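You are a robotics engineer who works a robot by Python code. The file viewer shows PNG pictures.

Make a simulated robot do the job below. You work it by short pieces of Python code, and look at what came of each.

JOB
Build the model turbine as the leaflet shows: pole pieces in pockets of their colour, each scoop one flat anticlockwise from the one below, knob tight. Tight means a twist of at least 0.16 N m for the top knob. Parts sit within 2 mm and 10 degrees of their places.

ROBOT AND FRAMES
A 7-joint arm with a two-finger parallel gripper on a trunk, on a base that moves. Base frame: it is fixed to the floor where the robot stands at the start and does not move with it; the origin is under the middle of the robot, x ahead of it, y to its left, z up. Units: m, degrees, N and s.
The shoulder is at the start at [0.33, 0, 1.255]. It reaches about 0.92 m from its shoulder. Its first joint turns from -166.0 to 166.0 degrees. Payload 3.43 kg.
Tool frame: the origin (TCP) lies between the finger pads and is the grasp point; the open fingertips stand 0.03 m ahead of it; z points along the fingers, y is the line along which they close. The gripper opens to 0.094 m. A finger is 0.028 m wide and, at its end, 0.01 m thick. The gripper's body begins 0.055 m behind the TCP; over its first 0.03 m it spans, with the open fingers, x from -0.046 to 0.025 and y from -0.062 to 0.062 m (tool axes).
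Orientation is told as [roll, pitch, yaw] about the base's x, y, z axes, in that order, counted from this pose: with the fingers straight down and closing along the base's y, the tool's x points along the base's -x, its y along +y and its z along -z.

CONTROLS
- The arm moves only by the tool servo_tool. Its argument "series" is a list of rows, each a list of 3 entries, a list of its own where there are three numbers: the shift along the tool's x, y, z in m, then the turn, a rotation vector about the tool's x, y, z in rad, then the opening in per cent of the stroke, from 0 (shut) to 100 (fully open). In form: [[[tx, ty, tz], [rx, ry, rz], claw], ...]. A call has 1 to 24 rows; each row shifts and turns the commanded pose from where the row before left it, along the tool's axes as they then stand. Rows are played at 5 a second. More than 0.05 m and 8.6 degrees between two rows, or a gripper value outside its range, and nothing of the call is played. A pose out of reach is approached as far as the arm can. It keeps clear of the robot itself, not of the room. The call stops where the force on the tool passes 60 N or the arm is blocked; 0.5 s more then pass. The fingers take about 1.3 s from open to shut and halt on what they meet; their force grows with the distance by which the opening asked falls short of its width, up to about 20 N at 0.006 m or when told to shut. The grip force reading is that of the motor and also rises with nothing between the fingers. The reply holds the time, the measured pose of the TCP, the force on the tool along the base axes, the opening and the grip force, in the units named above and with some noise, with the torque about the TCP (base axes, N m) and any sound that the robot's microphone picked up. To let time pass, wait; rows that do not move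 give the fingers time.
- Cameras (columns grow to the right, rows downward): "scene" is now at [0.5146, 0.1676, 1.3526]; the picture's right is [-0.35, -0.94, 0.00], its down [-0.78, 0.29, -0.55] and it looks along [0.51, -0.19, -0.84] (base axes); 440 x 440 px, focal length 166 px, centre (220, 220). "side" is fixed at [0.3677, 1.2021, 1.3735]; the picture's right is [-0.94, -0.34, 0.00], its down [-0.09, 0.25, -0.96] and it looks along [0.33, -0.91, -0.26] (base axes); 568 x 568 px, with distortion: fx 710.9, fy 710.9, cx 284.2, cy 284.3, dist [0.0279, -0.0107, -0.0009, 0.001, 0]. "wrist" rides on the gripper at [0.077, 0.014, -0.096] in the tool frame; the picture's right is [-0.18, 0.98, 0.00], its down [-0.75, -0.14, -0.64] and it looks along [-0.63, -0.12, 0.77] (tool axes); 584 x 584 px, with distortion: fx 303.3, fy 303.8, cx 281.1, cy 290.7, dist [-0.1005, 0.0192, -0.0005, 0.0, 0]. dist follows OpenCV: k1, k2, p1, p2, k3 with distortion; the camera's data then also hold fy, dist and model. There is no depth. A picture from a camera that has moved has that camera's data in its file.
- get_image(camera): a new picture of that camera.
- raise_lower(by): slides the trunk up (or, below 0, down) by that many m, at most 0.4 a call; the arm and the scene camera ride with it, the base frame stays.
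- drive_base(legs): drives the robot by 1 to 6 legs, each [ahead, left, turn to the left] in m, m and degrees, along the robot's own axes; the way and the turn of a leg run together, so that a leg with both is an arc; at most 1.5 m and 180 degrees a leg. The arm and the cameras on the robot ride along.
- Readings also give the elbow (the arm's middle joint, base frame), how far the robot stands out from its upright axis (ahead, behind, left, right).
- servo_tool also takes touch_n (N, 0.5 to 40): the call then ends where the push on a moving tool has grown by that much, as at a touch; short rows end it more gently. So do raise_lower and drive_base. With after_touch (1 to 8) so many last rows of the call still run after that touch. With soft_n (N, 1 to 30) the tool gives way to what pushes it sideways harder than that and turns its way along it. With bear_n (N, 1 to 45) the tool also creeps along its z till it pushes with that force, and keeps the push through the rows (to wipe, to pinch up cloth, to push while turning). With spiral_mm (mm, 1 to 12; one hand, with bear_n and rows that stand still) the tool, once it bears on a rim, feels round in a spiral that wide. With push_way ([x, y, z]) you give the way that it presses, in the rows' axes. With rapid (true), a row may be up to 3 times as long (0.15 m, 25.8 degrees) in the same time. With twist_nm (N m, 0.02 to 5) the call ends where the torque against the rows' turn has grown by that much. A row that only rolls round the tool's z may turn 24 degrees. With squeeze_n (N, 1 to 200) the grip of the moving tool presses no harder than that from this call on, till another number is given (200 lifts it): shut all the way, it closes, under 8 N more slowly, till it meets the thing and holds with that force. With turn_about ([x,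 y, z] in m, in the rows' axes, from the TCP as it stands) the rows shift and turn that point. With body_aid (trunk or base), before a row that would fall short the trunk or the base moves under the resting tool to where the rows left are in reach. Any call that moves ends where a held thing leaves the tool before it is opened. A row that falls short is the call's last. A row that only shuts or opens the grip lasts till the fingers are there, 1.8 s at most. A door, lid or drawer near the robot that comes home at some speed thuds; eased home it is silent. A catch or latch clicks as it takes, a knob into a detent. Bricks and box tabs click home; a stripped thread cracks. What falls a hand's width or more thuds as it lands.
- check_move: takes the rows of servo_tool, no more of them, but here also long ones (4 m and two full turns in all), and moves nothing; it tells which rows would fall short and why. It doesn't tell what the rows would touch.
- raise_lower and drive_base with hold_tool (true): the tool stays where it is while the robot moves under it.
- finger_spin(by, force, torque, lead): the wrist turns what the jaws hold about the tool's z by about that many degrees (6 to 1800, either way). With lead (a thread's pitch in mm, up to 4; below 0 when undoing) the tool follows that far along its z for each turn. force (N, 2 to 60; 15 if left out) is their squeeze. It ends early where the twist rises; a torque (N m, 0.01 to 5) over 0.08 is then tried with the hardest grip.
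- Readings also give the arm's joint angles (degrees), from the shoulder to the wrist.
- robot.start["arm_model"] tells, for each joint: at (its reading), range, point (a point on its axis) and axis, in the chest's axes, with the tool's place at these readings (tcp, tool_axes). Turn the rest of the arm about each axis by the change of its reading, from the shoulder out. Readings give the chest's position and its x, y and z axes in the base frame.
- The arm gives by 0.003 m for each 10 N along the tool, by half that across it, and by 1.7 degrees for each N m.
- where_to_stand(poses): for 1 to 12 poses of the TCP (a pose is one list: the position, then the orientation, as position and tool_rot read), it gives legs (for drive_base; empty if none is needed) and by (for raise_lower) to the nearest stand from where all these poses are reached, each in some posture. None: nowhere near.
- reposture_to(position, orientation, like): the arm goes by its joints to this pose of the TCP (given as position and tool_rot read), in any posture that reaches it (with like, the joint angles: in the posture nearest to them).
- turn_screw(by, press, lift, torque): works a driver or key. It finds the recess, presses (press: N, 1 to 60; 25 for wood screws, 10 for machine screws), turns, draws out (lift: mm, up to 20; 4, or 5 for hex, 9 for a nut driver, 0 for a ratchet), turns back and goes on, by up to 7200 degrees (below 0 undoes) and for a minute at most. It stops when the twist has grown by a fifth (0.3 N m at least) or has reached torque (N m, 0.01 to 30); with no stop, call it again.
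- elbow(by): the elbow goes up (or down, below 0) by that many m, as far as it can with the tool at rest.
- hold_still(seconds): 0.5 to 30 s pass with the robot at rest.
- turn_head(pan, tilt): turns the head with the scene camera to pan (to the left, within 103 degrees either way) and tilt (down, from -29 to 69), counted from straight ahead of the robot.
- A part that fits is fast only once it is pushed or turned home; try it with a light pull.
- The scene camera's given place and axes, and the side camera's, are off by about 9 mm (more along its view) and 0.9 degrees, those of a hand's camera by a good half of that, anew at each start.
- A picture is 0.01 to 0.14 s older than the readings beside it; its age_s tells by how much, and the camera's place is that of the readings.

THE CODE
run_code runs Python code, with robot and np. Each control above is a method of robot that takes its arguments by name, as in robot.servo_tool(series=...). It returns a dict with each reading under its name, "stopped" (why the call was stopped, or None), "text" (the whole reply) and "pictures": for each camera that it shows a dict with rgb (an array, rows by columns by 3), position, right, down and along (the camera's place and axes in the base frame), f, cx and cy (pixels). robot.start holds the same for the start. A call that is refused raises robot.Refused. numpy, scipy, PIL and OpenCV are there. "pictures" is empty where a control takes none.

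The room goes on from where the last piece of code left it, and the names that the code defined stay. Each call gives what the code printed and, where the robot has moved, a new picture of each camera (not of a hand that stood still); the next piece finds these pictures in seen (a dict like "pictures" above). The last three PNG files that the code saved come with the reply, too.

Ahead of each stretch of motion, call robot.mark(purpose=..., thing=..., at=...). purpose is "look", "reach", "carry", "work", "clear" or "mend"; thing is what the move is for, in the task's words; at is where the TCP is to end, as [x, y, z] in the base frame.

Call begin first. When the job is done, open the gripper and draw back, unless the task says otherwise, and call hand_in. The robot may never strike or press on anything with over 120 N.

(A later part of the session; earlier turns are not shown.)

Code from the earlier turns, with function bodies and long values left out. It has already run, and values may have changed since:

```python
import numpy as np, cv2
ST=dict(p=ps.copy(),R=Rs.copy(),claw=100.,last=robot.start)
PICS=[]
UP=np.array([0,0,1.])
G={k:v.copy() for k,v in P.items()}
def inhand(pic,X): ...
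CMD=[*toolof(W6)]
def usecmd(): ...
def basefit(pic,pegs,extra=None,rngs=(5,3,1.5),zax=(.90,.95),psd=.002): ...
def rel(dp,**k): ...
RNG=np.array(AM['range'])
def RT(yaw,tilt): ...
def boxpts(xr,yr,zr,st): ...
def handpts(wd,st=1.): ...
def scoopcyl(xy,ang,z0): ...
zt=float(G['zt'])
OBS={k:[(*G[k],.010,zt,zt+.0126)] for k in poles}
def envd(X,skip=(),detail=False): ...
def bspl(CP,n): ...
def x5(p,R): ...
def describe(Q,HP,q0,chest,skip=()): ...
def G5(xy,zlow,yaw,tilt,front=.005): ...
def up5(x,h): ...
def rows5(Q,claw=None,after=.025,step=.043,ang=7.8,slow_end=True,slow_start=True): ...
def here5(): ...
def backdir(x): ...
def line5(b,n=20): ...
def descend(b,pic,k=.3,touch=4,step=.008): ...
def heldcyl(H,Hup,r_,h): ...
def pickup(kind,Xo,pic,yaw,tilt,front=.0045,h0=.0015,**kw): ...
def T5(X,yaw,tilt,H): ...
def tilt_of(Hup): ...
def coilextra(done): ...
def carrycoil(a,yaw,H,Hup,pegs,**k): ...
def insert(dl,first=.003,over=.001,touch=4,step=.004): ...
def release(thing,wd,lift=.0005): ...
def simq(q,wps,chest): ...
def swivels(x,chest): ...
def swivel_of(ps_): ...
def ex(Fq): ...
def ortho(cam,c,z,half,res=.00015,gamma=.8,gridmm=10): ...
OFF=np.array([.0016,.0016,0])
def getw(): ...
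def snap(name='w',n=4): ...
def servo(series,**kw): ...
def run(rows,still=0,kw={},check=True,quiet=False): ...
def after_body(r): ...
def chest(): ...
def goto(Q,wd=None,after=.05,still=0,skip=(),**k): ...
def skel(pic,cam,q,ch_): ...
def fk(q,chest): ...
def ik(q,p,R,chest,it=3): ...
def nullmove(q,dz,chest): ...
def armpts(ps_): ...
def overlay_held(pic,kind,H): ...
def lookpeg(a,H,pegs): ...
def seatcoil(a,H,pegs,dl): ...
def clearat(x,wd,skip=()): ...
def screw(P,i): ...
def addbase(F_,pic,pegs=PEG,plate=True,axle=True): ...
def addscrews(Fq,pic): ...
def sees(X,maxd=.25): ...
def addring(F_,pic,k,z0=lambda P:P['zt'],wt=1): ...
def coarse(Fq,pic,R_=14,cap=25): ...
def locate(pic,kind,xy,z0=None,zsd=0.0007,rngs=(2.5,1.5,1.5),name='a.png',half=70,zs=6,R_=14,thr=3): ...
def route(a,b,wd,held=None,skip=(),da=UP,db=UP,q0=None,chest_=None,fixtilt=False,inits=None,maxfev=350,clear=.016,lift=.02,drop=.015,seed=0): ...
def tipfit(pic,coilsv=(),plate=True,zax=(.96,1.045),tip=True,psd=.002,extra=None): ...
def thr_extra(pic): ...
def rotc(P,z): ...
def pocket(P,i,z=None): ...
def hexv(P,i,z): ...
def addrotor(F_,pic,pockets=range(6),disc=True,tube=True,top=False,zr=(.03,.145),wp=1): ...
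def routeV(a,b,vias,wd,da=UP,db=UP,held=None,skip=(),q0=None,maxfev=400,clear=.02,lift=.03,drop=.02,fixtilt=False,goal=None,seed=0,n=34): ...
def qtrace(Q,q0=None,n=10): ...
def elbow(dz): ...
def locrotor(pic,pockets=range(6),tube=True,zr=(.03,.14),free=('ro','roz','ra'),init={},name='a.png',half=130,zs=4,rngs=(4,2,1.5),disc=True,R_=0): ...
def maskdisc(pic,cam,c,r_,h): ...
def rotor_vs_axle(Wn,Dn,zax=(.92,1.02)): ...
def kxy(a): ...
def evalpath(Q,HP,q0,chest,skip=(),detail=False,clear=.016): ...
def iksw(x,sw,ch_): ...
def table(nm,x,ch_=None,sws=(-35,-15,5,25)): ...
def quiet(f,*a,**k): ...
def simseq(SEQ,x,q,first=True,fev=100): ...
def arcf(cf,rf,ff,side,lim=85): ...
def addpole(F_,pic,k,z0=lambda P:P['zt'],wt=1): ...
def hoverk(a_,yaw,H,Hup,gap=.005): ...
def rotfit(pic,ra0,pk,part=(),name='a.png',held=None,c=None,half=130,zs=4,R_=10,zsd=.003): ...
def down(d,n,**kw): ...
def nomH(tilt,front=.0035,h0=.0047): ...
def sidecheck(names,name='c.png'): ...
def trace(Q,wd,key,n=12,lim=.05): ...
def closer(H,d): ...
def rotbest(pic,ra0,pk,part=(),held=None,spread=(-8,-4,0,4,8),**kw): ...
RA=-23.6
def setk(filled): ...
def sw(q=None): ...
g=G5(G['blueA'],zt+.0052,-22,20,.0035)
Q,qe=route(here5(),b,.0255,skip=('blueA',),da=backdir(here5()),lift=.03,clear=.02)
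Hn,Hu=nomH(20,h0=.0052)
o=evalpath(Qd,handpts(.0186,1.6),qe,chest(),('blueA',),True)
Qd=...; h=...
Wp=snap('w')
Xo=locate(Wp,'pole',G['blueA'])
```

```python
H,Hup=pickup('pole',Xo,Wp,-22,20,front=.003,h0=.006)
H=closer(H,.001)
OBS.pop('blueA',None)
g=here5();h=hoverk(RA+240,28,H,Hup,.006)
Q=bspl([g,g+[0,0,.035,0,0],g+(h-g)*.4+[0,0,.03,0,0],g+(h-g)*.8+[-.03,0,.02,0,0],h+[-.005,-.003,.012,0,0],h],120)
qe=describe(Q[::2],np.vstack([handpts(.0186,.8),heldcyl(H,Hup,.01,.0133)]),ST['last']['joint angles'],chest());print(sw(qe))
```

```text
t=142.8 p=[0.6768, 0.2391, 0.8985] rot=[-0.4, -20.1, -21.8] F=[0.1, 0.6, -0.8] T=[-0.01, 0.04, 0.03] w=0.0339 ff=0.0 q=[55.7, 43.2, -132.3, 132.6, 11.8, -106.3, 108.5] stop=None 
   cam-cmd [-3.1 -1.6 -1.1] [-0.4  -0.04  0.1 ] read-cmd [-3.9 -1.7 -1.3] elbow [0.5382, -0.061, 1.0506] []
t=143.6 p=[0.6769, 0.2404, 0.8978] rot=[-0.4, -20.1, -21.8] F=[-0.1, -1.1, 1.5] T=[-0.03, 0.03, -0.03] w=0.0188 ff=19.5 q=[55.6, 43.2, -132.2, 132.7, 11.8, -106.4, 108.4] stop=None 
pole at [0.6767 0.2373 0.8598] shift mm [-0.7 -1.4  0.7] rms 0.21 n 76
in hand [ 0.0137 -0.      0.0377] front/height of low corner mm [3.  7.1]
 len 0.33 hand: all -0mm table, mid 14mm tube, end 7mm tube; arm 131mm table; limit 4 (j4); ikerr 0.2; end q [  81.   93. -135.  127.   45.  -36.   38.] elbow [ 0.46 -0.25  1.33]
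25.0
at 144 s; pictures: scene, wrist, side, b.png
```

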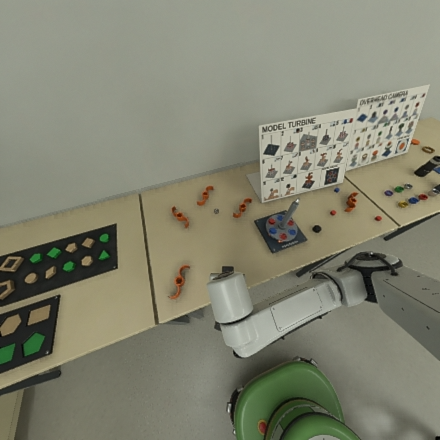

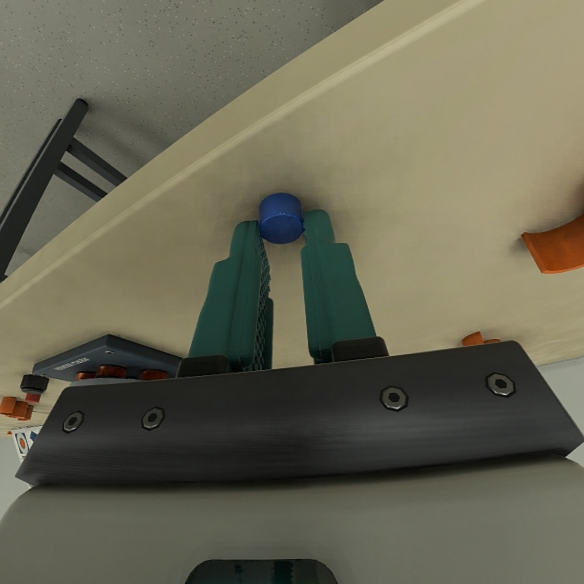

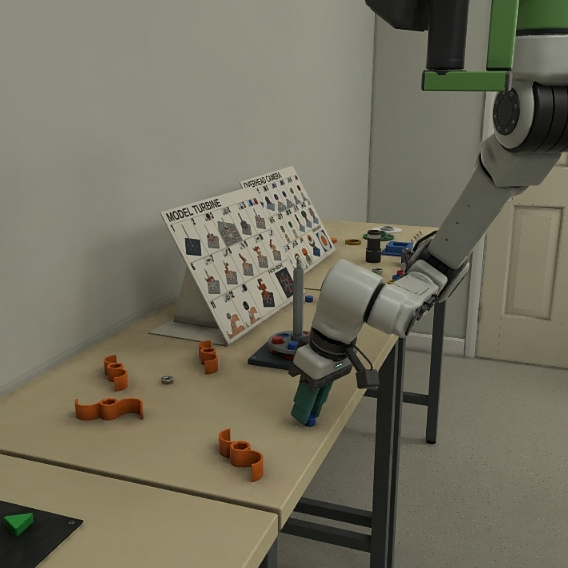

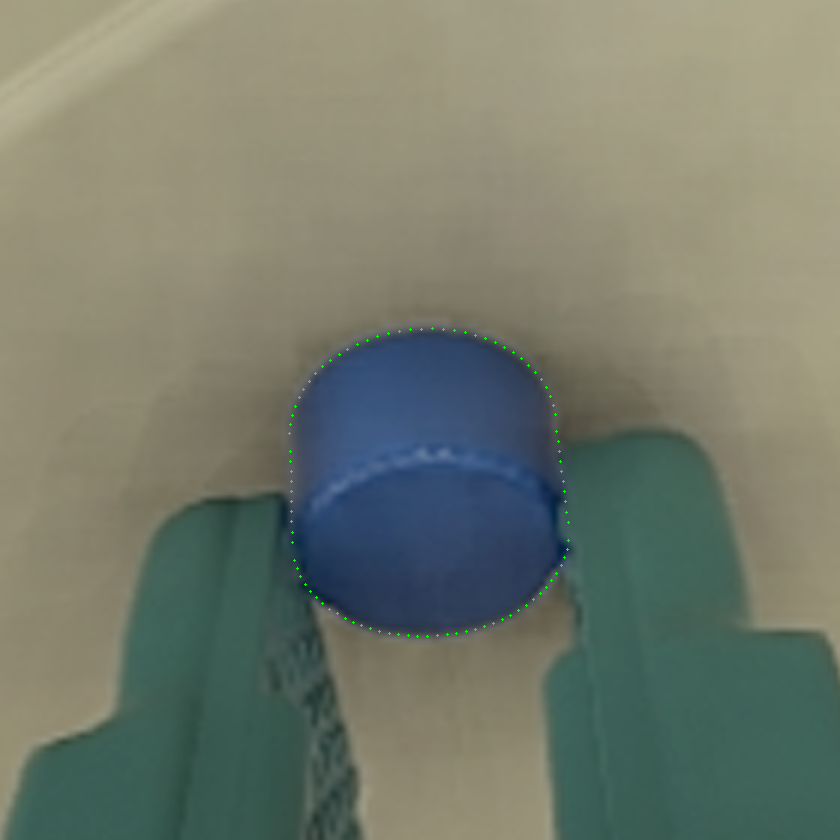

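```python
robot.mark(purpose='carry',thing='blue pole piece',at=(Q[-1,:3]+OFF-[0,0,.01]).tolist())
r=goto(Q,still=1)
Wn=snap('w');pts,Xh=overlay_held(Wn,'pole',H)
P=rotbest(Wn,RA,[5,3],[4],held=pts,half=150,zs=3,spread=(-12,-8,-4,0,4,8,12));print('dl',(pocket(P,4)-Xh)*1e3)
```

```text
t=145.9 p=[0.759, -0.0514, 0.9385] rot=[0.1, -19.8, 28.0] F=[-0.4, -0.5, -0.2] T=[0.0, 0.05, -0.01] w=0.0188 ff=19.7 q=[81.8, 91.9, -133.6, 127.4, 47.7, -38.2, 35.5] stop=None 
   cam-cmd [ 1.1 -0.7 -0.1] [ 0.02  0.1  -0.03] read-cmd [ 1.6 -2.  -1.1] elbow [0.4609, -0.2475, 1.3183] []
['rotor [-2.1  0.   0.3] angle -23.61 rms 0.13 n 246', 'rotor [-2.3 -0.1  0.4] angle -11.96 rms 0.13 n 140', 'rotor [-1.6  0.3 -0.8] angle -17.73 rms 0.32 n 177']
rotor [-2.1  0.   0.3] angle -23.61 rms 0.13 n 246
dl [-3.1283  0.7021 -5.7496]
at 146 s; pictures: scene, wrist, side, a.png
```

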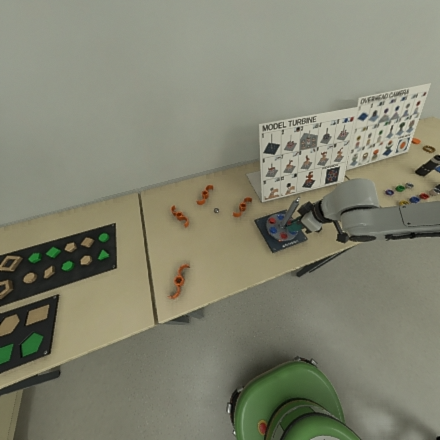

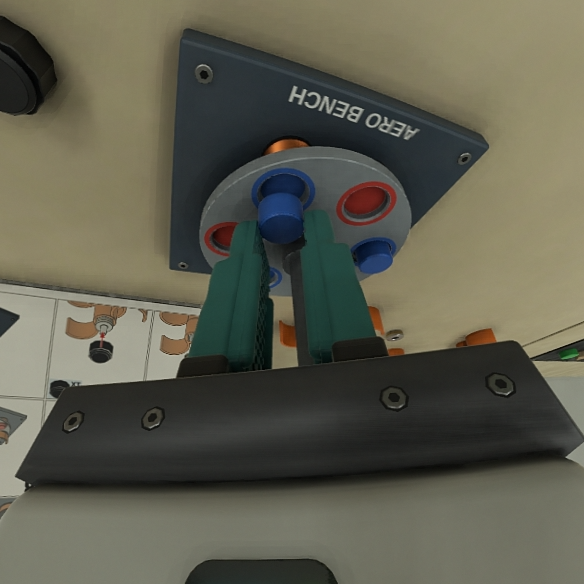

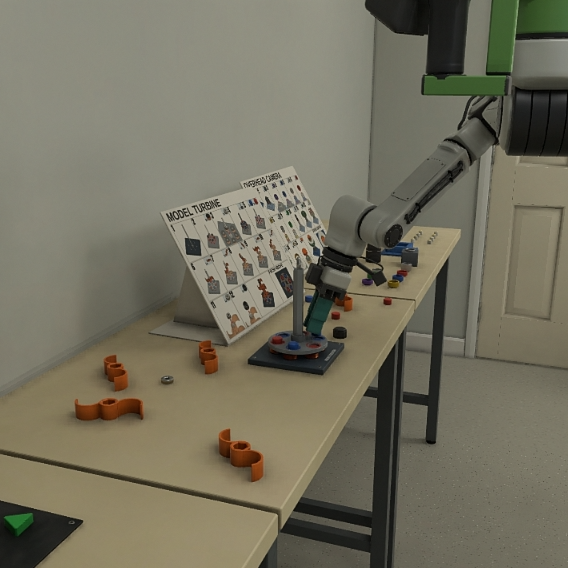

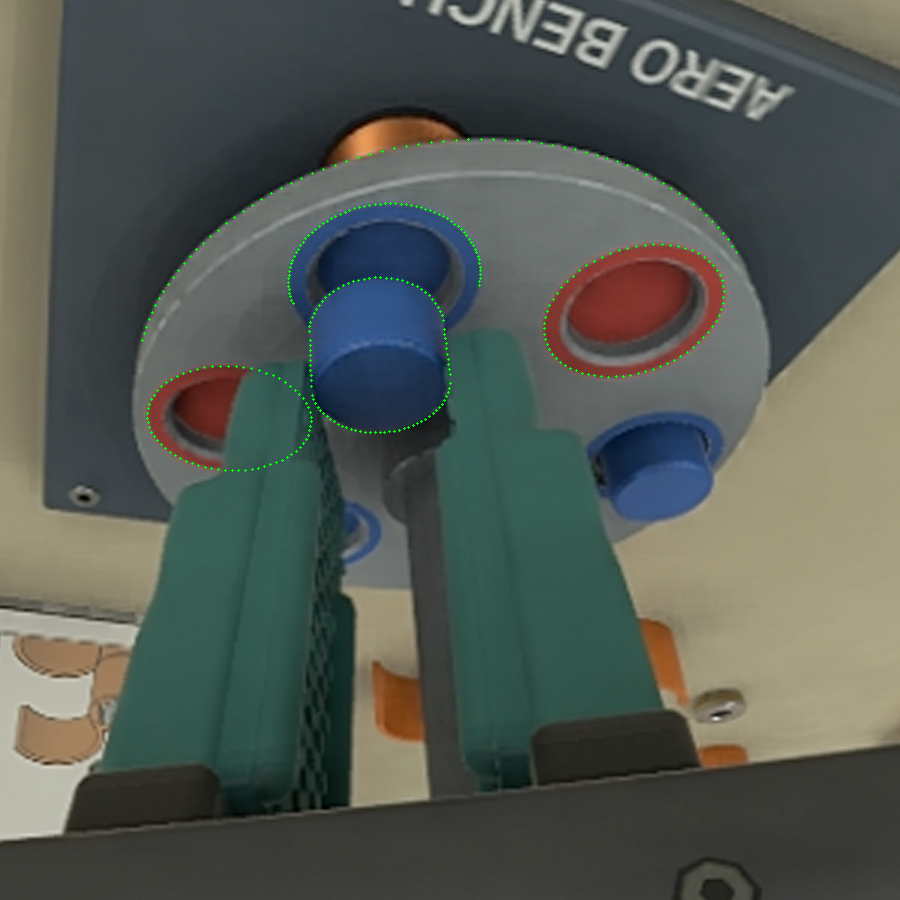

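```python
def seat(i,pk,part,thing,first=.002,extra=(0,0)):
    global Wn,P,Xh,RA
    dl=pocket(P,i)-Xh;dl[2]-=.0038;dl[:2]+=extra
    robot.mark(purpose='carry',thing=thing,at=(CMD[0]+dl+OFF).tolist())
    z0=CMD[0][2]
    r=insert(dl,first=first,over=.0015,touch=6,step=.0025);print('sank',(z0-CMD[0][2])*1e3)
    Wn=snap('w');pts,Xh=overlay_held(Wn,'pole',H);P=rotbest(Wn,np.degrees(P['ra']),pk,part,held=pts,spread=(-3,0,3),half=150,zs=3);RA=float(np.degrees(P['ra']));print('piece-pocket',(Xh-pocket(P,i))*1e3)
seat(4,[3],[4],'blue pole piece')
```

```text
t=147.7 p=[0.7513, -0.0484, 0.932] rot=[0.1, -19.8, 27.9] F=[-0.6, -0.5, 0.7] T=[0.0, -0.03, 0.07] w=0.0188 ff=19.8 q=[82.6, 90.6, -134.2, 127.7, 45.9, -38.9, 35.9] stop=stopped in row 6: the force on the tool changed by as much as was asked; the commanded pose now lies on the row's line, as far along as the tool got 
   cam-cmd [-0.6  0.   0.7] [ 0.03  0.16 -0.2 ] read-cmd [-2.9  0.3 -0.7] elbow [0.4537, -0.2443, 1.3107] []
sank 6.91700533048889
['rotor [-0.8 -1.4  0.9] angle -26.87 rms 0.13 n 190', 'rotor [-2.4  1.1  0.9] angle -22.81 rms 0.20 n 164', 'rotor [ 0.3 -0.8 -1.1] angle -21.71 rms 0.39 n 151']
rotor [-0.8 -1.4  0.9] angle -26.87 rms 0.13 n 190
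piece-pocket [-1.6711  0.1919 -0.9323]
at 148 s; pictures: scene, wrist, side, a.png
```

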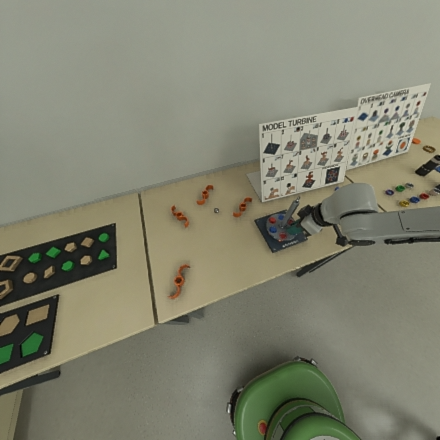

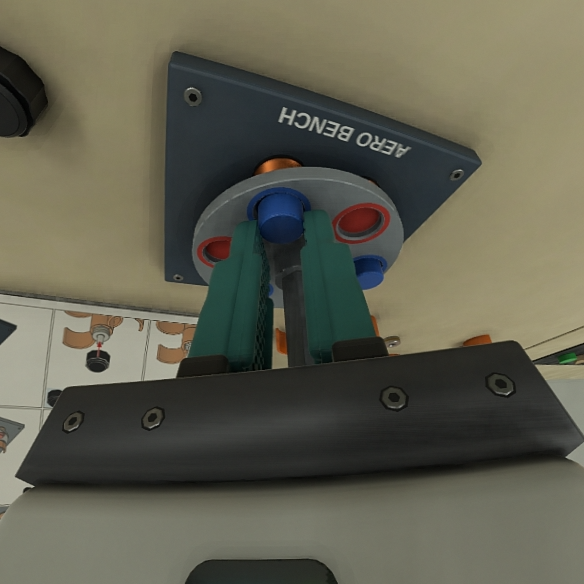

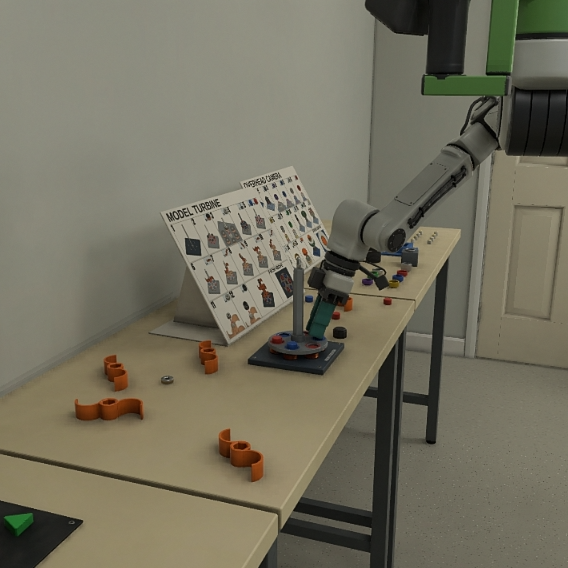

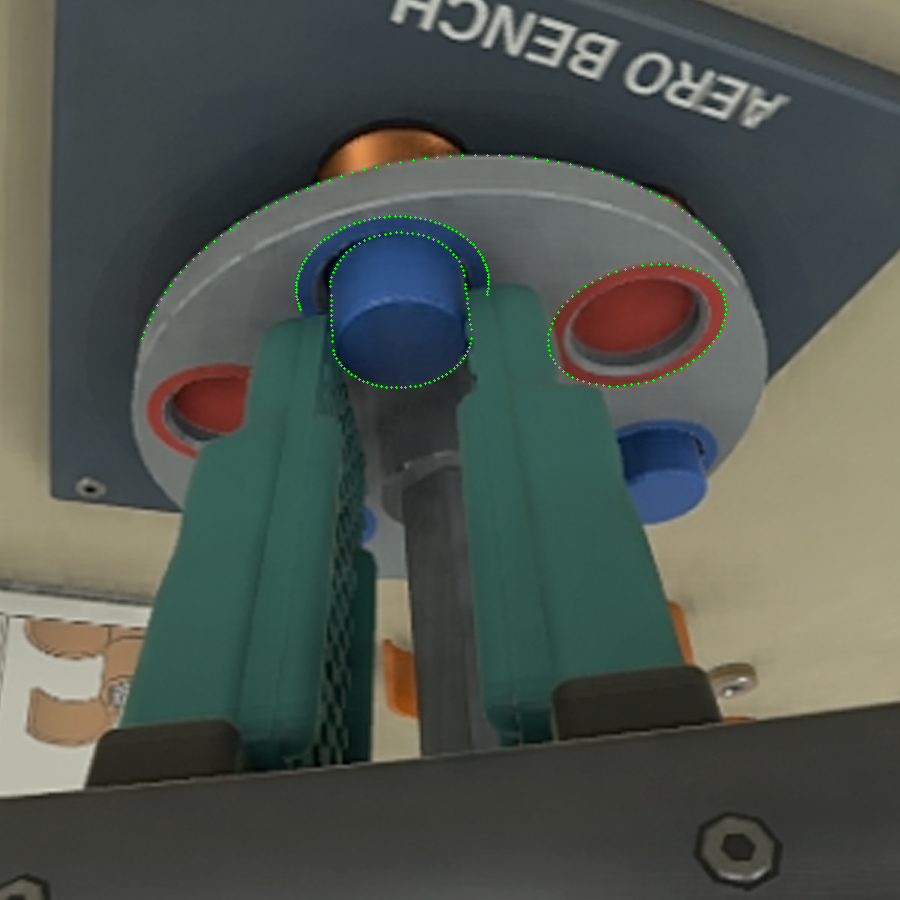

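```python
dl=pocket(P,4)-Xh;dl[2]-=.0038;dl[:2]*=.8
z0=CMD[0][2];a=here5()
Q=np.vstack([np.linspace(a,a+[dl[0],dl[1],-.0008,0,0],4),np.linspace(a+[dl[0],dl[1],-.0008,0,0],a+[dl[0],dl[1],dl[2]-.0015,0,0],8)[1:]])
r=run(rows5(Q,step=.0016,slow_start=False,slow_end=False),kw=dict(touch_n=8),check=False);print('sank',(z0-CMD[0][2])*1e3)
Wn=snap('w');pts,Xh=overlay_held(Wn,'pole',H);P=rotbest(Wn,np.degrees(P['ra']),[3],[4],held=pts,spread=(-3,0,3),half=150,zs=3);RA=float(np.degrees(P['ra']));print('piece-pocket',(Xh-pocket(P,4))*1e3)
```

```text
t=148.7 p=[0.7543, -0.0498, 0.9289] rot=[0.1, -19.8, 27.9] F=[-0.3, 0.1, 1.4] T=[-0.01, 0.04, 0.01] w=0.0188 ff=20.3 q=[82.4, 90.2, -134.3, 127.2, 45.8, -38.8, 35.7] stop=None 
   cam-cmd [-0.7 -0.3  1.5] [-0.03  0.08 -0.09] read-cmd [-1.3 -1.   0.6] elbow [0.4554, -0.2463, 1.3062] []
sank 4.36769798852521
['rotor [-0.7 -1.4  0.2] angle -26.93 rms 0.14 n 185', 'rotor [-0.7 -1.4  0.2] angle -26.93 rms 0.14 n 185', 'rotor [-0.7 -1.4  0.2] angle -26.93 rms 0.14 n 185']
rotor [-0.7 -1.4  0.2] angle -26.93 rms 0.14 n 185
piece-pocket [-0.503  -0.3248 -3.7876]
at 149 s; pictures: scene, wrist, side, a.png
```

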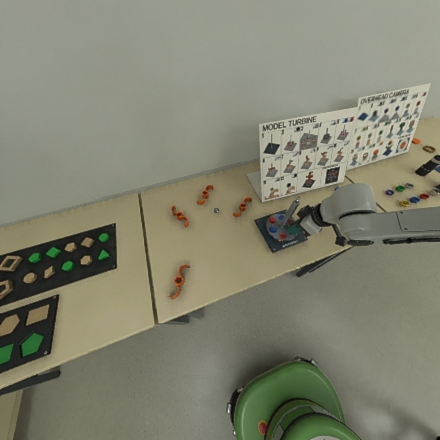

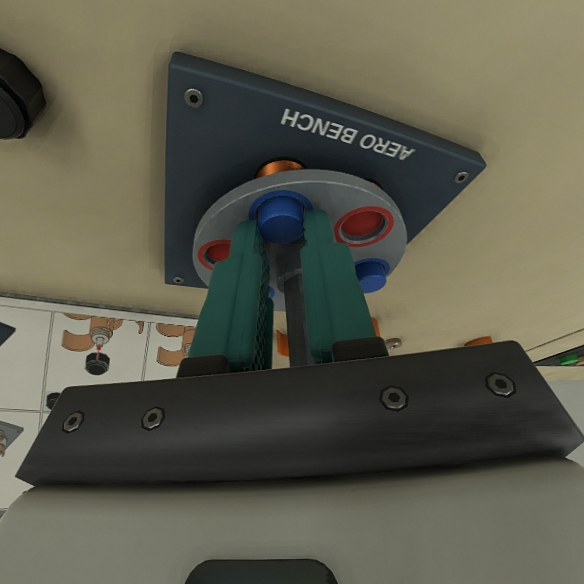

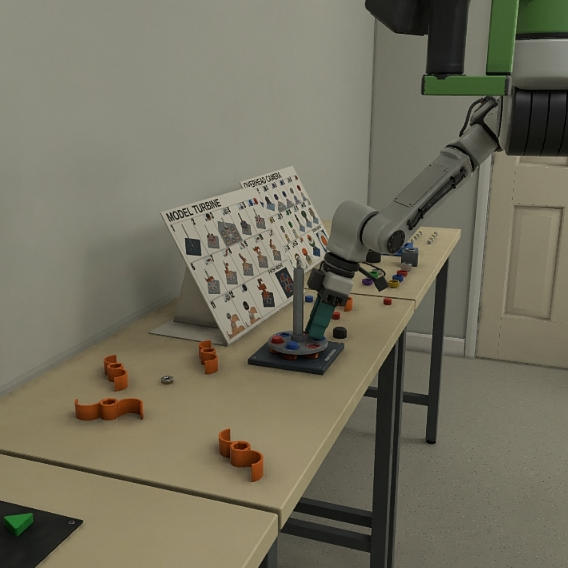

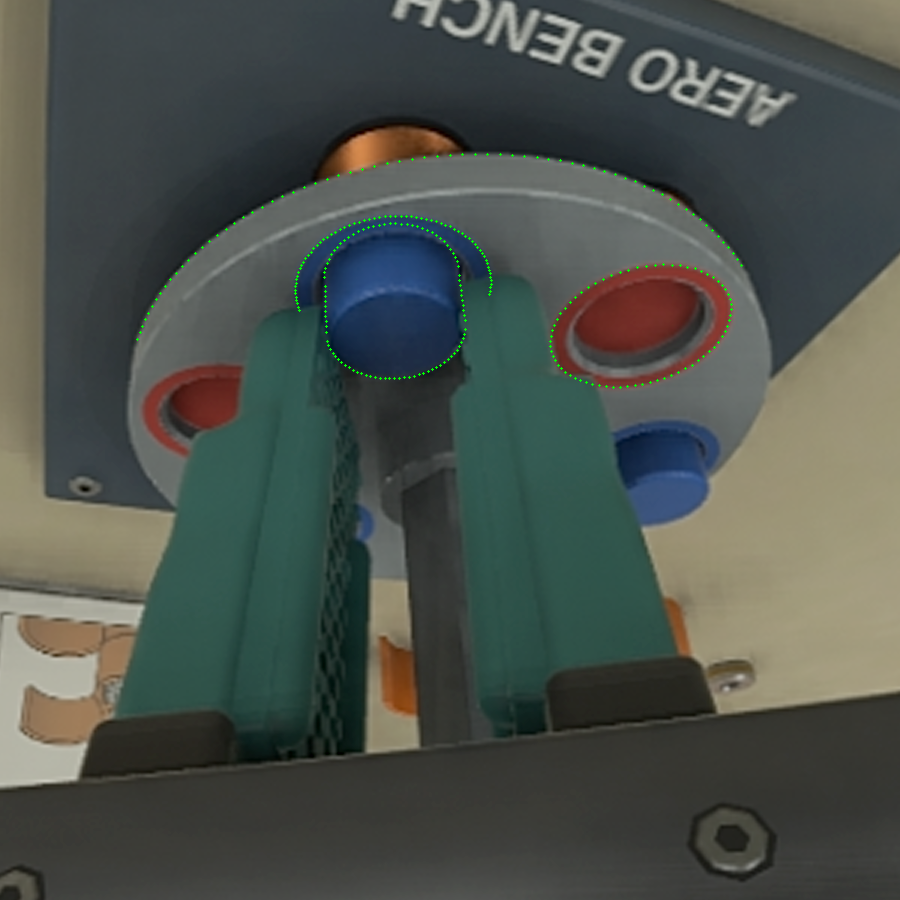

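```python
r=release('blue pole piece',.026,lift=0)
FILLED=[1,2,4];setk(FILLED)
def quickq(a,b,q0,hz=.03,via=None):
    a=np.array(a);b=np.array(b)
    c=[a,a+[0,0,hz,0,0],a+(b-a)*.35+[0,0,hz,0,0],a+(b-a)*.7+[0,0,hz,0,0],b+[0,0,.015,0,0],b] if via is None else [a,a+[0,0,hz,0,0],*via,b+[0,0,.015,0,0],b]
    Q=bspl(c,30);q=np.array(q0,float);ch=chest();ml=(99,0);m6=-999;me=0
    for x in Q:
        q,e,_=ik(q,x[:3],RT(x[3],x[4]),ch);lim=np.minimum(q-RNG[:,0],RNG[:,1]-q);ml=min(ml,(lim.min(),lim.argmin()+1));m6=max(m6,q[5]);me=max(me,e)
    return q,f"[lim {ml[0]:.0f} j{ml[1]} q6max {m6:.0f} sw {sw(q):.0f}{' IKERR %.0f'%(me*1e3) if me>.001 else ''}]"
def simseq(seq):
    q=ST['last']['joint angles'];a=here5();s=''
    for nm,yp,tl,i,yk in seq:
        Hn,Hu=nomH(tl,h0=.0052);g=G5(G[nm],zt+.0052,yp,tl,.0035);q,t=quickq(a,g,q);s+=f" {nm}{t}"
        a=hoverk(RA+60*i,yk,Hn,Hu);q,t=quickq(g,a,q);s+=f" k{i}{t}"
    print(s);return q
for seq in([('redC',-10,22,3,-15),('blueC',0,35,0,88),('redB',40,22,5,85)],
           [('redB',0,22,3,-15),('blueC',0,35,0,88),('redC',20,22,5,85)],
           [('blueC',0,35,0,88),('redB',40,22,5,85),('redC',-10,22,3,-15)],
           [('redB',0,22,5,85),('blueC',0,35,0,88),('redC',-10,22,3,-15)]): simseq(seq)
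```

```text
t=149.4 p=[0.7544, -0.0499, 0.9286] rot=[0.1, -19.8, 28.0] F=[0.1, -0.3, 0.9] T=[0.01, 0.0, 0.0] w=0.0258 ff=0.0 q=[82.4, 90.2, -134.3, 127.1, 45.8, -38.8, 35.7] stop=None 
   cam-cmd [-0.6 -0.4  1.2] [-0.03  0.09 -0.08] read-cmd [-1.2 -1.1  0.3] elbow [0.4554, -0.2463, 1.3062] ['mean force: [0.14, -0.04, 0.37]']
 redC[lim 7 j3 q6max -18 sw 40] k3[lim 1 j3 q6max -13 sw 5] blueC[lim -30 j3 q6max 28 sw 80] k0[lim -30 j3 q6max 43 sw 75] redB[lim -36 j3 q6max 43 sw 84] k5[lim -36 j3 q6max 32 sw 76]
 redB[lim 12 j3 q6max -25 sw 34] k3[lim 12 j3 q6max -25 sw 0] blueC[lim 6 j3 q6max -8 sw 25] k0[lim 30 j3 q6max -28 sw 12] redC[lim 32 j3 q6max -49 sw 24] k5[lim 28 j3 q6max -48 sw 21]
 blueC[lim 11 j3 q6max -14 sw 25] k0[lim 30 j3 q6max -28 sw 12] redB[lim 28 j3 q6max -45 sw 23] k5[lim 28 j3 q6max -45 sw 21] redC[lim 21 j3 q6max -32 sw 30] k3[lim 12 j4 q6max -27 sw -3]
 redB[lim 12 j3 q6max -25 sw 34] k5[lim 11 j3 q6max -22 sw 30] blueC[lim 23 j3 q6max -26 sw 33] k0[lim 25 j3 q6max -26 sw 16] redC[lim 12 j3 q6max -24 sw 46] k3[lim -40 j3 q6max 36 sw 107]
at 149 s; pictures: scene, wrist, side
```

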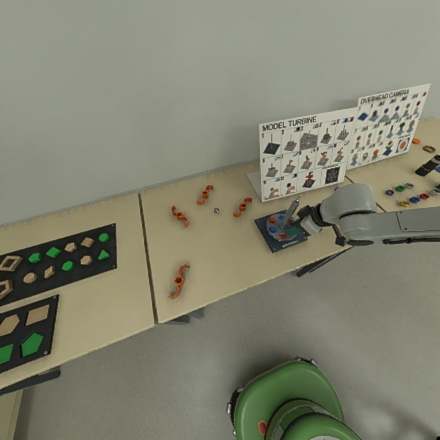

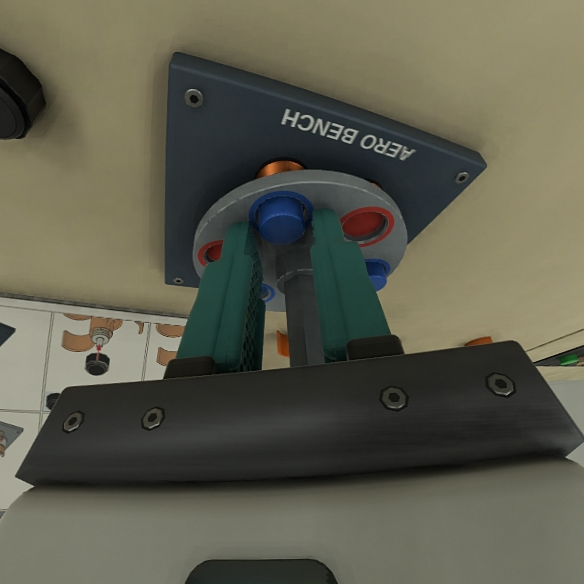

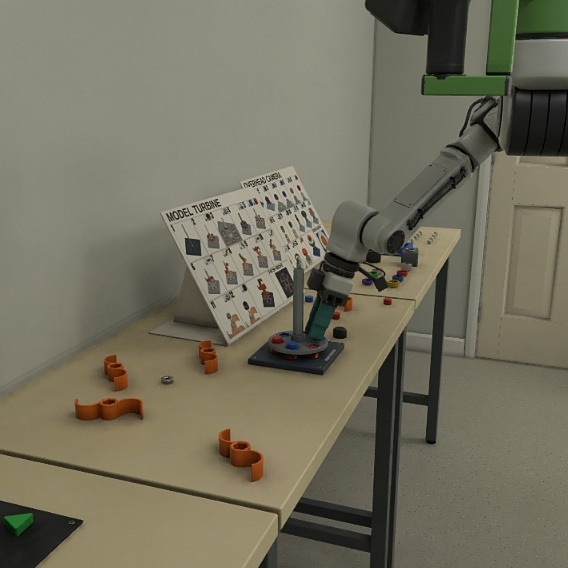

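```python
for yw in(-10,0,10,20):
    x=G5(G['blueC'],zt+.0052,yw,35,.0035);table(f'blueC {yw}',x);print('      ',{k:float(v) for k,v in clearat(x,.034,skip=('blueC',)).items()})
Hn,Hu=nomH(35,h0=.0052)
for yw in(80,86,92,100):
    x=hoverk(RA,yw,Hn,Hu,-.004);table(f'k0 {yw}',x);print('      ',{k:float(v) for k,v in clearat(x,.0245).items()})
g=G5(G['blueC'],zt+.0052,8,35,.0035);b=up5(g,.022)
Q,qe=route(here5(),b,.026,skip=('blueC',),da=backdir(here5()),lift=.03,clear=.02)
trace(Q,.026,'k4');print(sw(qe));qtrace(Q)
```

```text
blueC -10 j4: 63 q5,6=58,-50 c166 | j3: 53 q5,6=68,-41 c163 | j3: 38 q5,6=77,-31 c161 | j3: 24 q5,6=88,-21 c159
       {'scE': 14.6, 'low': 54.5}
blueC 0 j4: 57 q5,6=68,-53 c171 | j4: 58 q5,6=80,-44 c170 | j3: 44 q5,6=93,-36 c170 | j3: 31 q5,6=109,-28 c171
       {'scE': 19.3, 'low': 54.5}
blueC 10 j4: 47 q5,6=77,-57 c175 | j4: 48 q5,6=90,-51 c175 | j4: 47 q5,6=104,-44 c175 | j3: 39 q5,6=120,-39 c176
       {'low': 54.5}
blueC 20 j4: 25 q5,6=88,-62 c175 | j4: 25 q5,6=93,-61 c175 | j4: 24 q5,6=98,-60 c175 | j4: 23 q5,6=101,-60 c174
       {'low': 54.5}
k0 80 j6: 28 q5,6=82,-87 c70 | j6: 43 q5,6=93,-72 c70 | j3: 39 q5,6=105,-58 c70 | j3: 28 q5,6=121,-45 c70
       {'axle': 5.6, 'disc': 1.2, 'tube': -0.9, 'k1': 13.2, 'low': 84.1}
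k0 86 j6: 25 q5,6=83,-90 c73 | j6: 39 q5,6=95,-76 c73 | j3: 40 q5,6=107,-62 c73 | j3: 29 q5,6=123,-50 c74
       {'axle': 6.6, 'disc': 1.2, 'tube': 0.1, 'k1': 14.7, 'low': 84.1}
k0 92 j6: 22 q5,6=84,-93 c75 | j6: 36 q5,6=96,-79 c76 | j3: 41 q5,6=109,-66 c77 | j3: 30 q5,6=124,-55 c78
       {'axle': 8.6, 'disc': 1.2, 'tube': 1.9, 'k1': 16.4, 'low': 84.1}
k0 100 j6: 18 q5,6=85,-97 c75 | j6: 31 q5,6=97,-84 c81 | j3: 42 q5,6=110,-71 c81 | j3: 30 q5,6=125,-60 c83
       {'axle': 7.3, 'disc': 1.2, 'tube': 0.8, 'k1': 14.7, 'low': 84.1}
cost 0.419 ctrl [[0.745, -0.055, 0.957, 28.0, 20.079], [0.781, -0.134, 0.937, 23.547, 22.924], [0.821, -0.256, 0.929, 16.472, 28.226], [0.871, -0.385, 0.935, 8.0, 35.0]]
 len 0.37 hand: all 1mm disc, mid 11mm k4, end 27mm table; arm 114mm axle; limit 7 (j3); ikerr 0.3; end q [  75.   78. -110.   56.  115.  -37.  -41.] elbow [ 0.51 -0.22  1.24]
k4 [(0, 1.9), (4, 1.6), (8, 1.0), (13, 3.5), (16, 5.5), (19, 7.2), (24, 9.2), (27, 10.1), (31, 10.7), (37, 11.8), (42, 13.4), (49, 17.6)]
21.6
[[82, 90, -134, 127, 46, -39, 36], [83, 93, -134, 128, 48, -37, 34], [84, 95, -133, 124, 52, -33, 31], [83, 95, -134, 119, 57, -28, 27], [82, 97, -136, 111, 65, -21, 22], [79, 98, -138, 105, 76, -15, 14], [78, 96, -134, 95, 99, -17, -8], [80, 89, -125, 83, 107, -25, -22], [78, 82, -115, 67, 112, -33, -34], [75, 78, -110, 56, 115, -37, -41]]
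at 149 s; pictures: none, as the robot has not moved
```

```python
print(OBS['tube'],OBS['disc'],OBS['axle'])
for tl in(35,39,43):
  for fr in(.0035,.002):
    Hn,Hu=nomH(tl,front=fr,h0=.0052)
    print(tl,fr,[(yw,float(clearat(hoverk(RA,yw,Hn,Hu,-.004),.0245)['tube']),float(clearat(hoverk(RA,yw,Hn,Hu,-.004),.0186)['tube'])) for yw in(80,86,90,94,98,104)])
  x=G5(G['blueC'],zt+.0052,5,tl,.0035);table(f'blueC',x);print('      ',{k:float(v) for k,v in clearat(x,.034,skip=('blueC',)).items()})
```

```text
[(np.float64(0.7881897492981351), np.float64(-0.026869922420928834), 0.0105, 0.8942, 1.0382), (np.float64(0.7881897492981351), np.float64(-0.026869922420928834), 0.013, 0.8942, 0.9062)] [(np.float64(0.7881897492981351), np.float64(-0.026869922420928834), 0.058, 0.8718284781585369, 0.8942)] [(np.float64(0.7881897492981351), np.float64(-0.026869922420928834), 0.004, 0.8718284781585369, 1.0595), (np.float64(0.7881897492981351), np.float64(-0.026869922420928834), 0.011, 0.8718284781585369, 0.8778284781585369)]
35 0.0035 [(80, -0.9, 1.9), (86, 0.1, 2.3), (90, 1.3, 3.1), (94, 1.9, 4.1), (98, 1.1, 3.9), (104, 0.6, 2.9)]
35 0.002 [(80, -1.3, 1.6), (86, -0.9, 1.5), (90, 0.1, 2.1), (94, 1.4, 3.1), (98, 0.7, 3.3), (104, -0.4, 2.1)]
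blueC j4: 53 q5,6=73,-55 c173 | j4: 53 q5,6=85,-47 c173 | j3: 47 q5,6=99,-40 c173 | j3: 35 q5,6=116,-33 c174
       {'low': 54.5}
39 0.0035 [(80, 0.1, 2.7), (86, 1.7, 3.7), (90, 2.8, 4.9), (94, 2.2, 5.1), (98, 1.6, 4.3), (104, 1.4, 3.6)]
39 0.002 [(80, -0.6, 2.1), (86, 0.6, 2.8), (90, 2.0, 3.7), (94, 2.0, 4.5), (98, 1.0, 3.8), (104, 0.4, 2.7)]
blueC j4: 54 q5,6=75,-52 c166 | j4: 55 q5,6=87,-44 c165 | j3: 47 q5,6=102,-37 c166 | j3: 35 q5,6=120,-31 c167
       {'scE': 18.6, 'low': 44.9}
43 0.0035 [(80, 1.5, 3.8), (86, 3.6, 5.4), (90, 3.4, 6.0), (94, 2.6, 5.4), (98, 2.2, 4.8), (104, 2.4, 4.4)]
43 0.002 [(80, 0.5, 3.0), (86, 2.4, 4.3), (90, 3.1, 5.5), (94, 2.2, 5.1), (98, 1.5, 4.2), (104, 1.2, 3.5)]
blueC j4: 56 q5,6=78,-50 c158 | j4: 56 q5,6=90,-42 c157 | j3: 48 q5,6=106,-34 c158 | j3: 36 q5,6=125,-29 c160
       {'scE': 15.8, 'low': 35.0}
at 149 s; pictures: none, as the robot has not moved
```

```python
def routeS(a,b,wd,da,lead=.012,**kw):
    a=np.array(a,float);da=np.array(da)/np.linalg.norm(da);a2=a+np.r_[da*lead,0,0]
    Q,qe=route(a2,b,wd,da=da,**kw);return np.vstack([np.linspace(a,a2,8)[:-1],Q]),qe
g=G5(G['blueC'],zt+.0052,8,39,.0035);b=up5(g,.022)
Q,qe=routeS(here5(),b,.026,backdir(here5()),skip=('blueC',),lift=.02,clear=.02)
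trace(Q,.026,'k4');print(sw(qe));qtrace(Q)
```

```text
cost 0.416 ctrl [[0.744, -0.056, 0.958, 28.0, 20.079], [0.794, -0.158, 0.935, 21.52, 21.719], [0.826, -0.271, 0.928, 15.233, 31.851], [0.869, -0.385, 0.935, 8.0, 39.0]]
 len 0.36 hand: all 5mm k4, mid 15mm k4, end 27mm table; arm 113mm axle; limit 8 (j3); ikerr 0.3; end q [  78.   75. -107.   57.  114.  -36.  -44.] elbow [ 0.49 -0.22  1.23]
k4 [(0, 1.9), (3, 1.9), (9, 2.4), (12, 4.8), (16, 7.8), (19, 9.9), (22, 11.1), (25, 12.4), (30, 13.2), (33, 13.3), (40, 14.3), (48, 17.6)]
17.3
[[82, 90, -134, 127, 46, -39, 36], [83, 93, -133, 129, 48, -38, 35], [84, 95, -133, 125, 52, -34, 32], [83, 96, -134, 118, 59, -28, 27], [81, 97, -136, 110, 67, -21, 21], [78, 98, -138, 102, 80, -14, 10], [80, 93, -132, 93, 100, -17, -11], [82, 85, -121, 80, 108, -26, -26], [80, 79, -112, 66, 113, -32, -38], [78, 75, -106, 57, 114, -36, -44]]
at 149 s; pictures: none, as the robot has not moved
```

```python
robot.mark(purpose='reach',thing='blue pole piece',at=(g[:3]+OFF).tolist())
r=goto(Q,wd=.034,after=.05,still=1,skip=('blueC',))
Wp=snap('w');Xo=locate(Wp,'pole',G['blueC'])
```

```text
opened clearance 16 mm k4
t=152.2 p=[0.8685, -0.3835, 0.92] rot=[0.3, -38.9, 7.8] F=[-0.1, 0.4, 0.1] T=[0.02, 0.0, -0.03] w=0.0337 ff=0.0 q=[79.1, 72.7, -101.7, 58.0, 107.4, -38.4, -42.0] stop=None 
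   cam-cmd [-4. -1. -1.] [0.14 0.15 0.12] read-cmd [-2.1  0.1  0.1] elbow [0.4831, -0.2205, 1.217] []
pole at [ 0.8808 -0.3862  0.8576] shift mm [ 0.4 -2.6 -3. ] rms 0.18 n 88
at 152 s; pictures: scene, wrist, side, a.png
```

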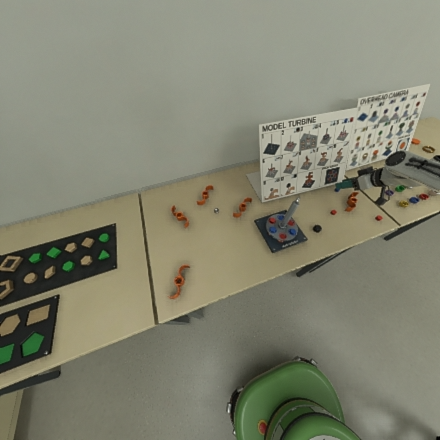

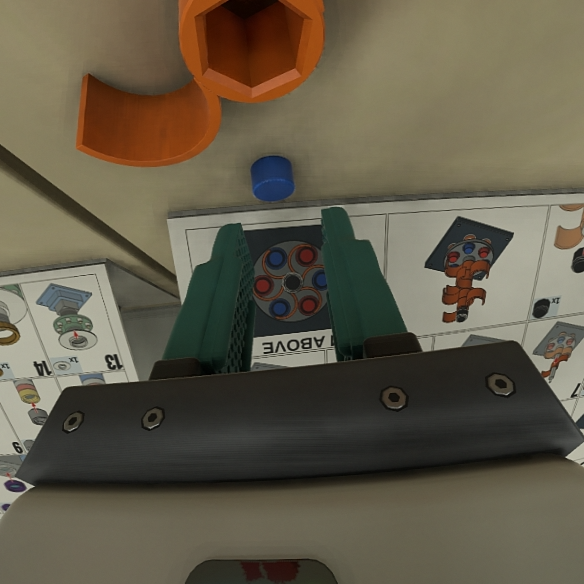

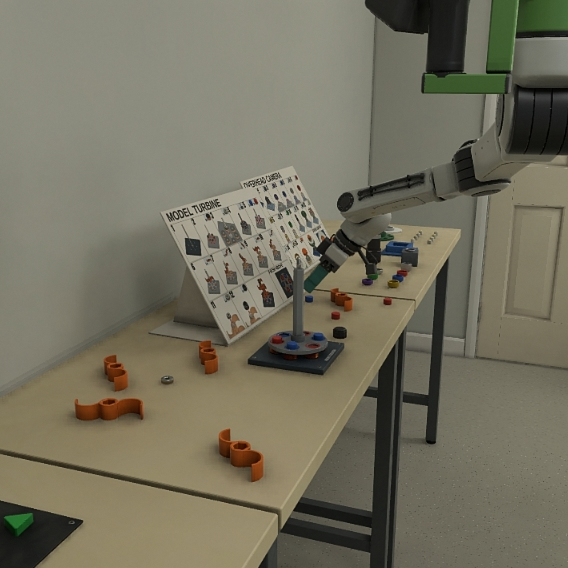

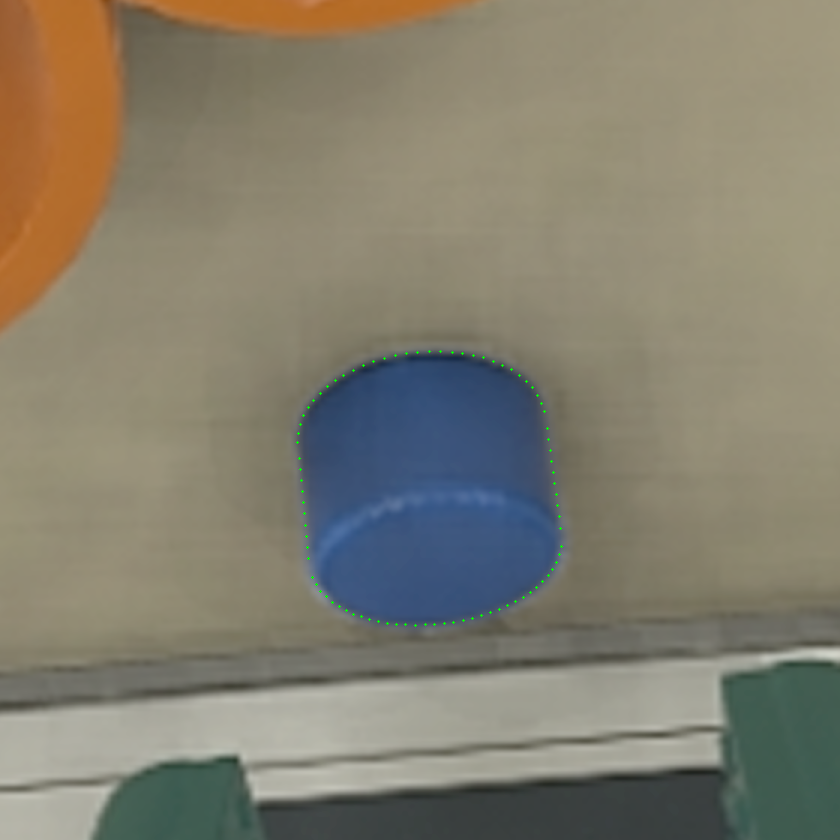

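```python
WE=Wp
H,Hup=pickup('pole',Xo,Wp,8,39,front=.004,h0=.0058)
H=closer(H,.001);print(tilt_of(Hup))
OBS.pop('blueC',None)
h=hoverk(RA,91,H,Hup,.006)
Q,qe=route(here5(),h,.0186,held=heldcyl(H,Hup,.01,.0133),fixtilt=True,lift=.03,drop=.012,db=backdir(h)*.5+UP*.6+np.array([.25,0,0]));print(sw(qe));qtrace(Q)
trace(Q[::-1],.0186,'tube')
```

```text
t=153.7 p=[0.8731, -0.3847, 0.8963] rot=[0.1, -38.8, 7.8] F=[-0.7, -0.5, -0.8] T=[-0.02, 0.0, 0.02] w=0.0337 ff=0.1 q=[75.6, 69.5, -98.3, 50.6, 107.9, -39.8, -47.1] stop=None 
   cam-cmd [-1.3  0.5  1.6] [0.04 0.2  0.04] read-cmd [-1.1  0.6 -0.1] elbow [0.5019, -0.203, 1.1993] []
t=154.4 p=[0.8732, -0.3849, 0.8967] rot=[0.1, -38.8, 7.8] F=[0.4, -0.5, -0.6] T=[-0.01, 0.0, -0.03] w=0.0188 ff=19.8 q=[75.5, 69.5, -98.3, 50.6, 107.9, -39.9, -47.1] stop=None 
pole at [ 0.8816 -0.3855  0.8597] shift mm [0.8 0.7 2.2] rms 0.17 n 77
in hand [ 0.0161 -0.0004  0.0366] front/height of low corner mm [2.5 6.5]
38.78250275622095
cost 0.515 ctrl [[0.873, -0.387, 0.926, 8.0, 39.0], [0.855, -0.26, 0.91, 41.932, 38.928], [0.837, -0.137, 0.937, 71.633, 38.855], [0.828, -0.059, 0.95, 91.0, 38.783]]
 len 0.35 hand: all -2mm table, mid 12mm disc, end 3mm tube; arm 90mm axle; limit 44 (j3); ikerr 0.1; end q [  75.   73. -103.   92.  111.  -68.  -82.] elbow [ 0.51 -0.21  1.22]
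2.3
[[75, 69, -98, 50, 108, -40, -48], [78, 71, -100, 57, 108, -41, -47], [81, 71, -100, 65, 109, -46, -54], [82, 71, -100, 70, 110, -51, -62], [82, 71, -100, 76, 111, -56, -68], [81, 71, -101, 80, 111, -59, -72], [80, 72, -101, 85, 112, -63, -76], [78, 73, -102, 88, 112, -66, -79], [76, 73, -102, 91, 112, -68, -81], [75, 73, -103, 92, 111, -68, -82]]
tube [(0, 3.4), (2, 4.3), (5, 6.5), (7, 8.2), (11, 10.4), (14, 12.5), (19, 16.4), (23, 19.5), (30, 99.0), (34, 99.0), (42, 99.0), (50, 99.0)]
at 154 s; pictures: scene, wrist, side, b.png
```

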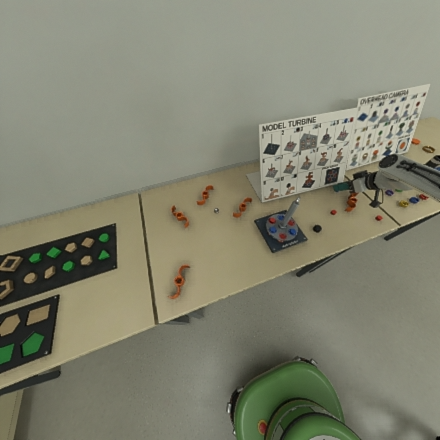

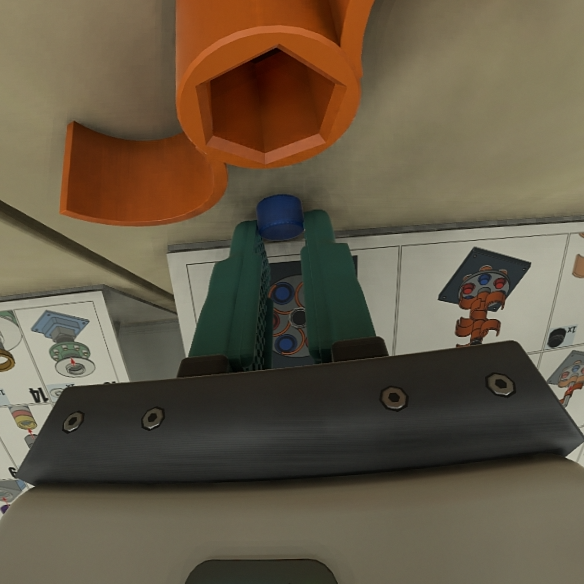

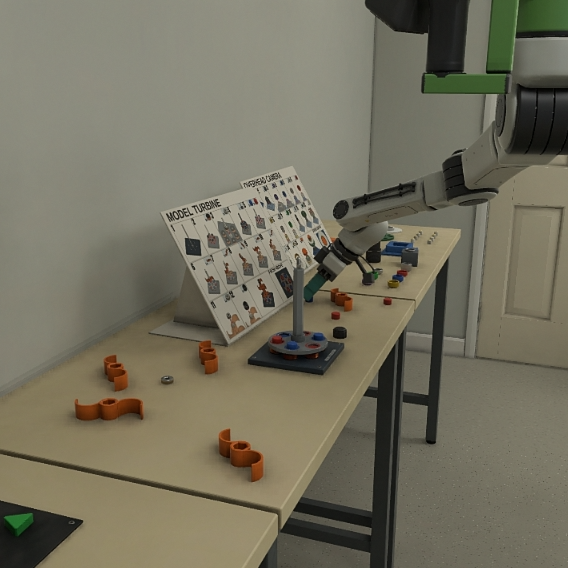

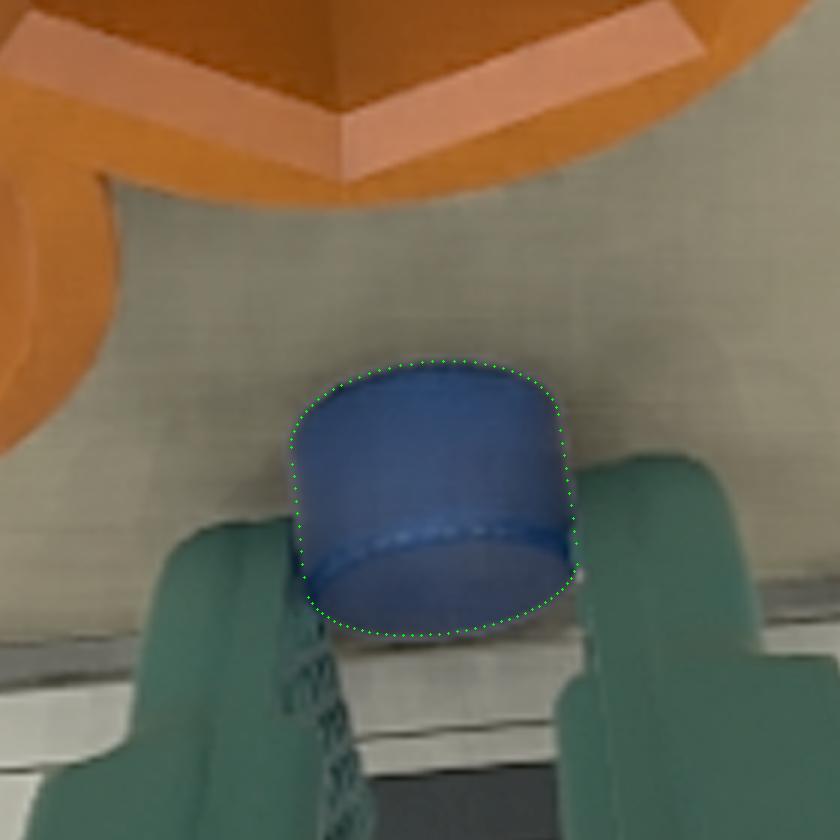

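```python
WE2=PICS[-1]
h=hoverk(RA,91,H,Hup,.006)+[.002,-.003,0,0,0]
Q,qe=route(here5(),h,.0186,held=heldcyl(H,Hup,.01,.0133),fixtilt=True,lift=.035,drop=.012,db=backdir(h)*.5+UP*.6+np.array([.25,0,0]),clear=.022)
robot.mark(purpose='carry',thing='blue pole piece',at=(hoverk(RA,91,H,Hup,-.004)[:3]+OFF).tolist())
r=goto(Q,still=1)
Wn=snap('w');pts,Xh=overlay_held(Wn,'pole',H)
P=rotbest(Wn,RA,[5],[0],held=pts,half=150,zs=3,spread=(-8,-4,0,4,8));print('dl',(pocket(P,0)-Xh)*1e3)
```

```text
cost 0.515 ctrl [[0.873, -0.387, 0.931, 8.0, 39.0], [0.854, -0.239, 0.914, 47.523, 38.928], [0.839, -0.159, 0.932, 64.51, 38.855], [0.83, -0.062, 0.95, 91.0, 38.783]]
 len 0.35 hand: all -2mm table, mid 11mm disc, end 6mm disc; arm 93mm axle; limit 44 (j3); ikerr 0.2; end q [  75.   73. -103.   91.  111.  -69.  -83.] elbow [ 0.51 -0.21  1.22]
t=157.7 p=[0.8259, -0.0556, 0.9384] rot=[-0.1, -38.5, 90.8] F=[-0.4, 0.4, 0.2] T=[-0.01, 0.0, 0.01] w=0.0183 ff=19.7 q=[75.0, 74.0, -103.9, 92.2, 112.3, -67.5, -82.2] stop=None 
   cam-cmd [-3.7  1.   0.5] [-0.09 -0.03 -0.19] read-cmd [-2.3  0.7 -0. ] elbow [0.5097, -0.2152, 1.2228] []
['rotor [-2.9 -1.1  0.4] angle -26.75 rms 0.15 n 211', 'rotor [-2.9 -1.   0.2] angle -30.56 rms 0.16 n 143', 'rotor [ 3.  -1.3  0.5] angle -34.86 rms 0.20 n 145']
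rotor [-2.9 -1.1  0.4] angle -26.75 rms 0.15 n 211
dl [-1.1845  1.0804 -6.3003]
at 158 s; pictures: scene, wrist, side, a.png
```

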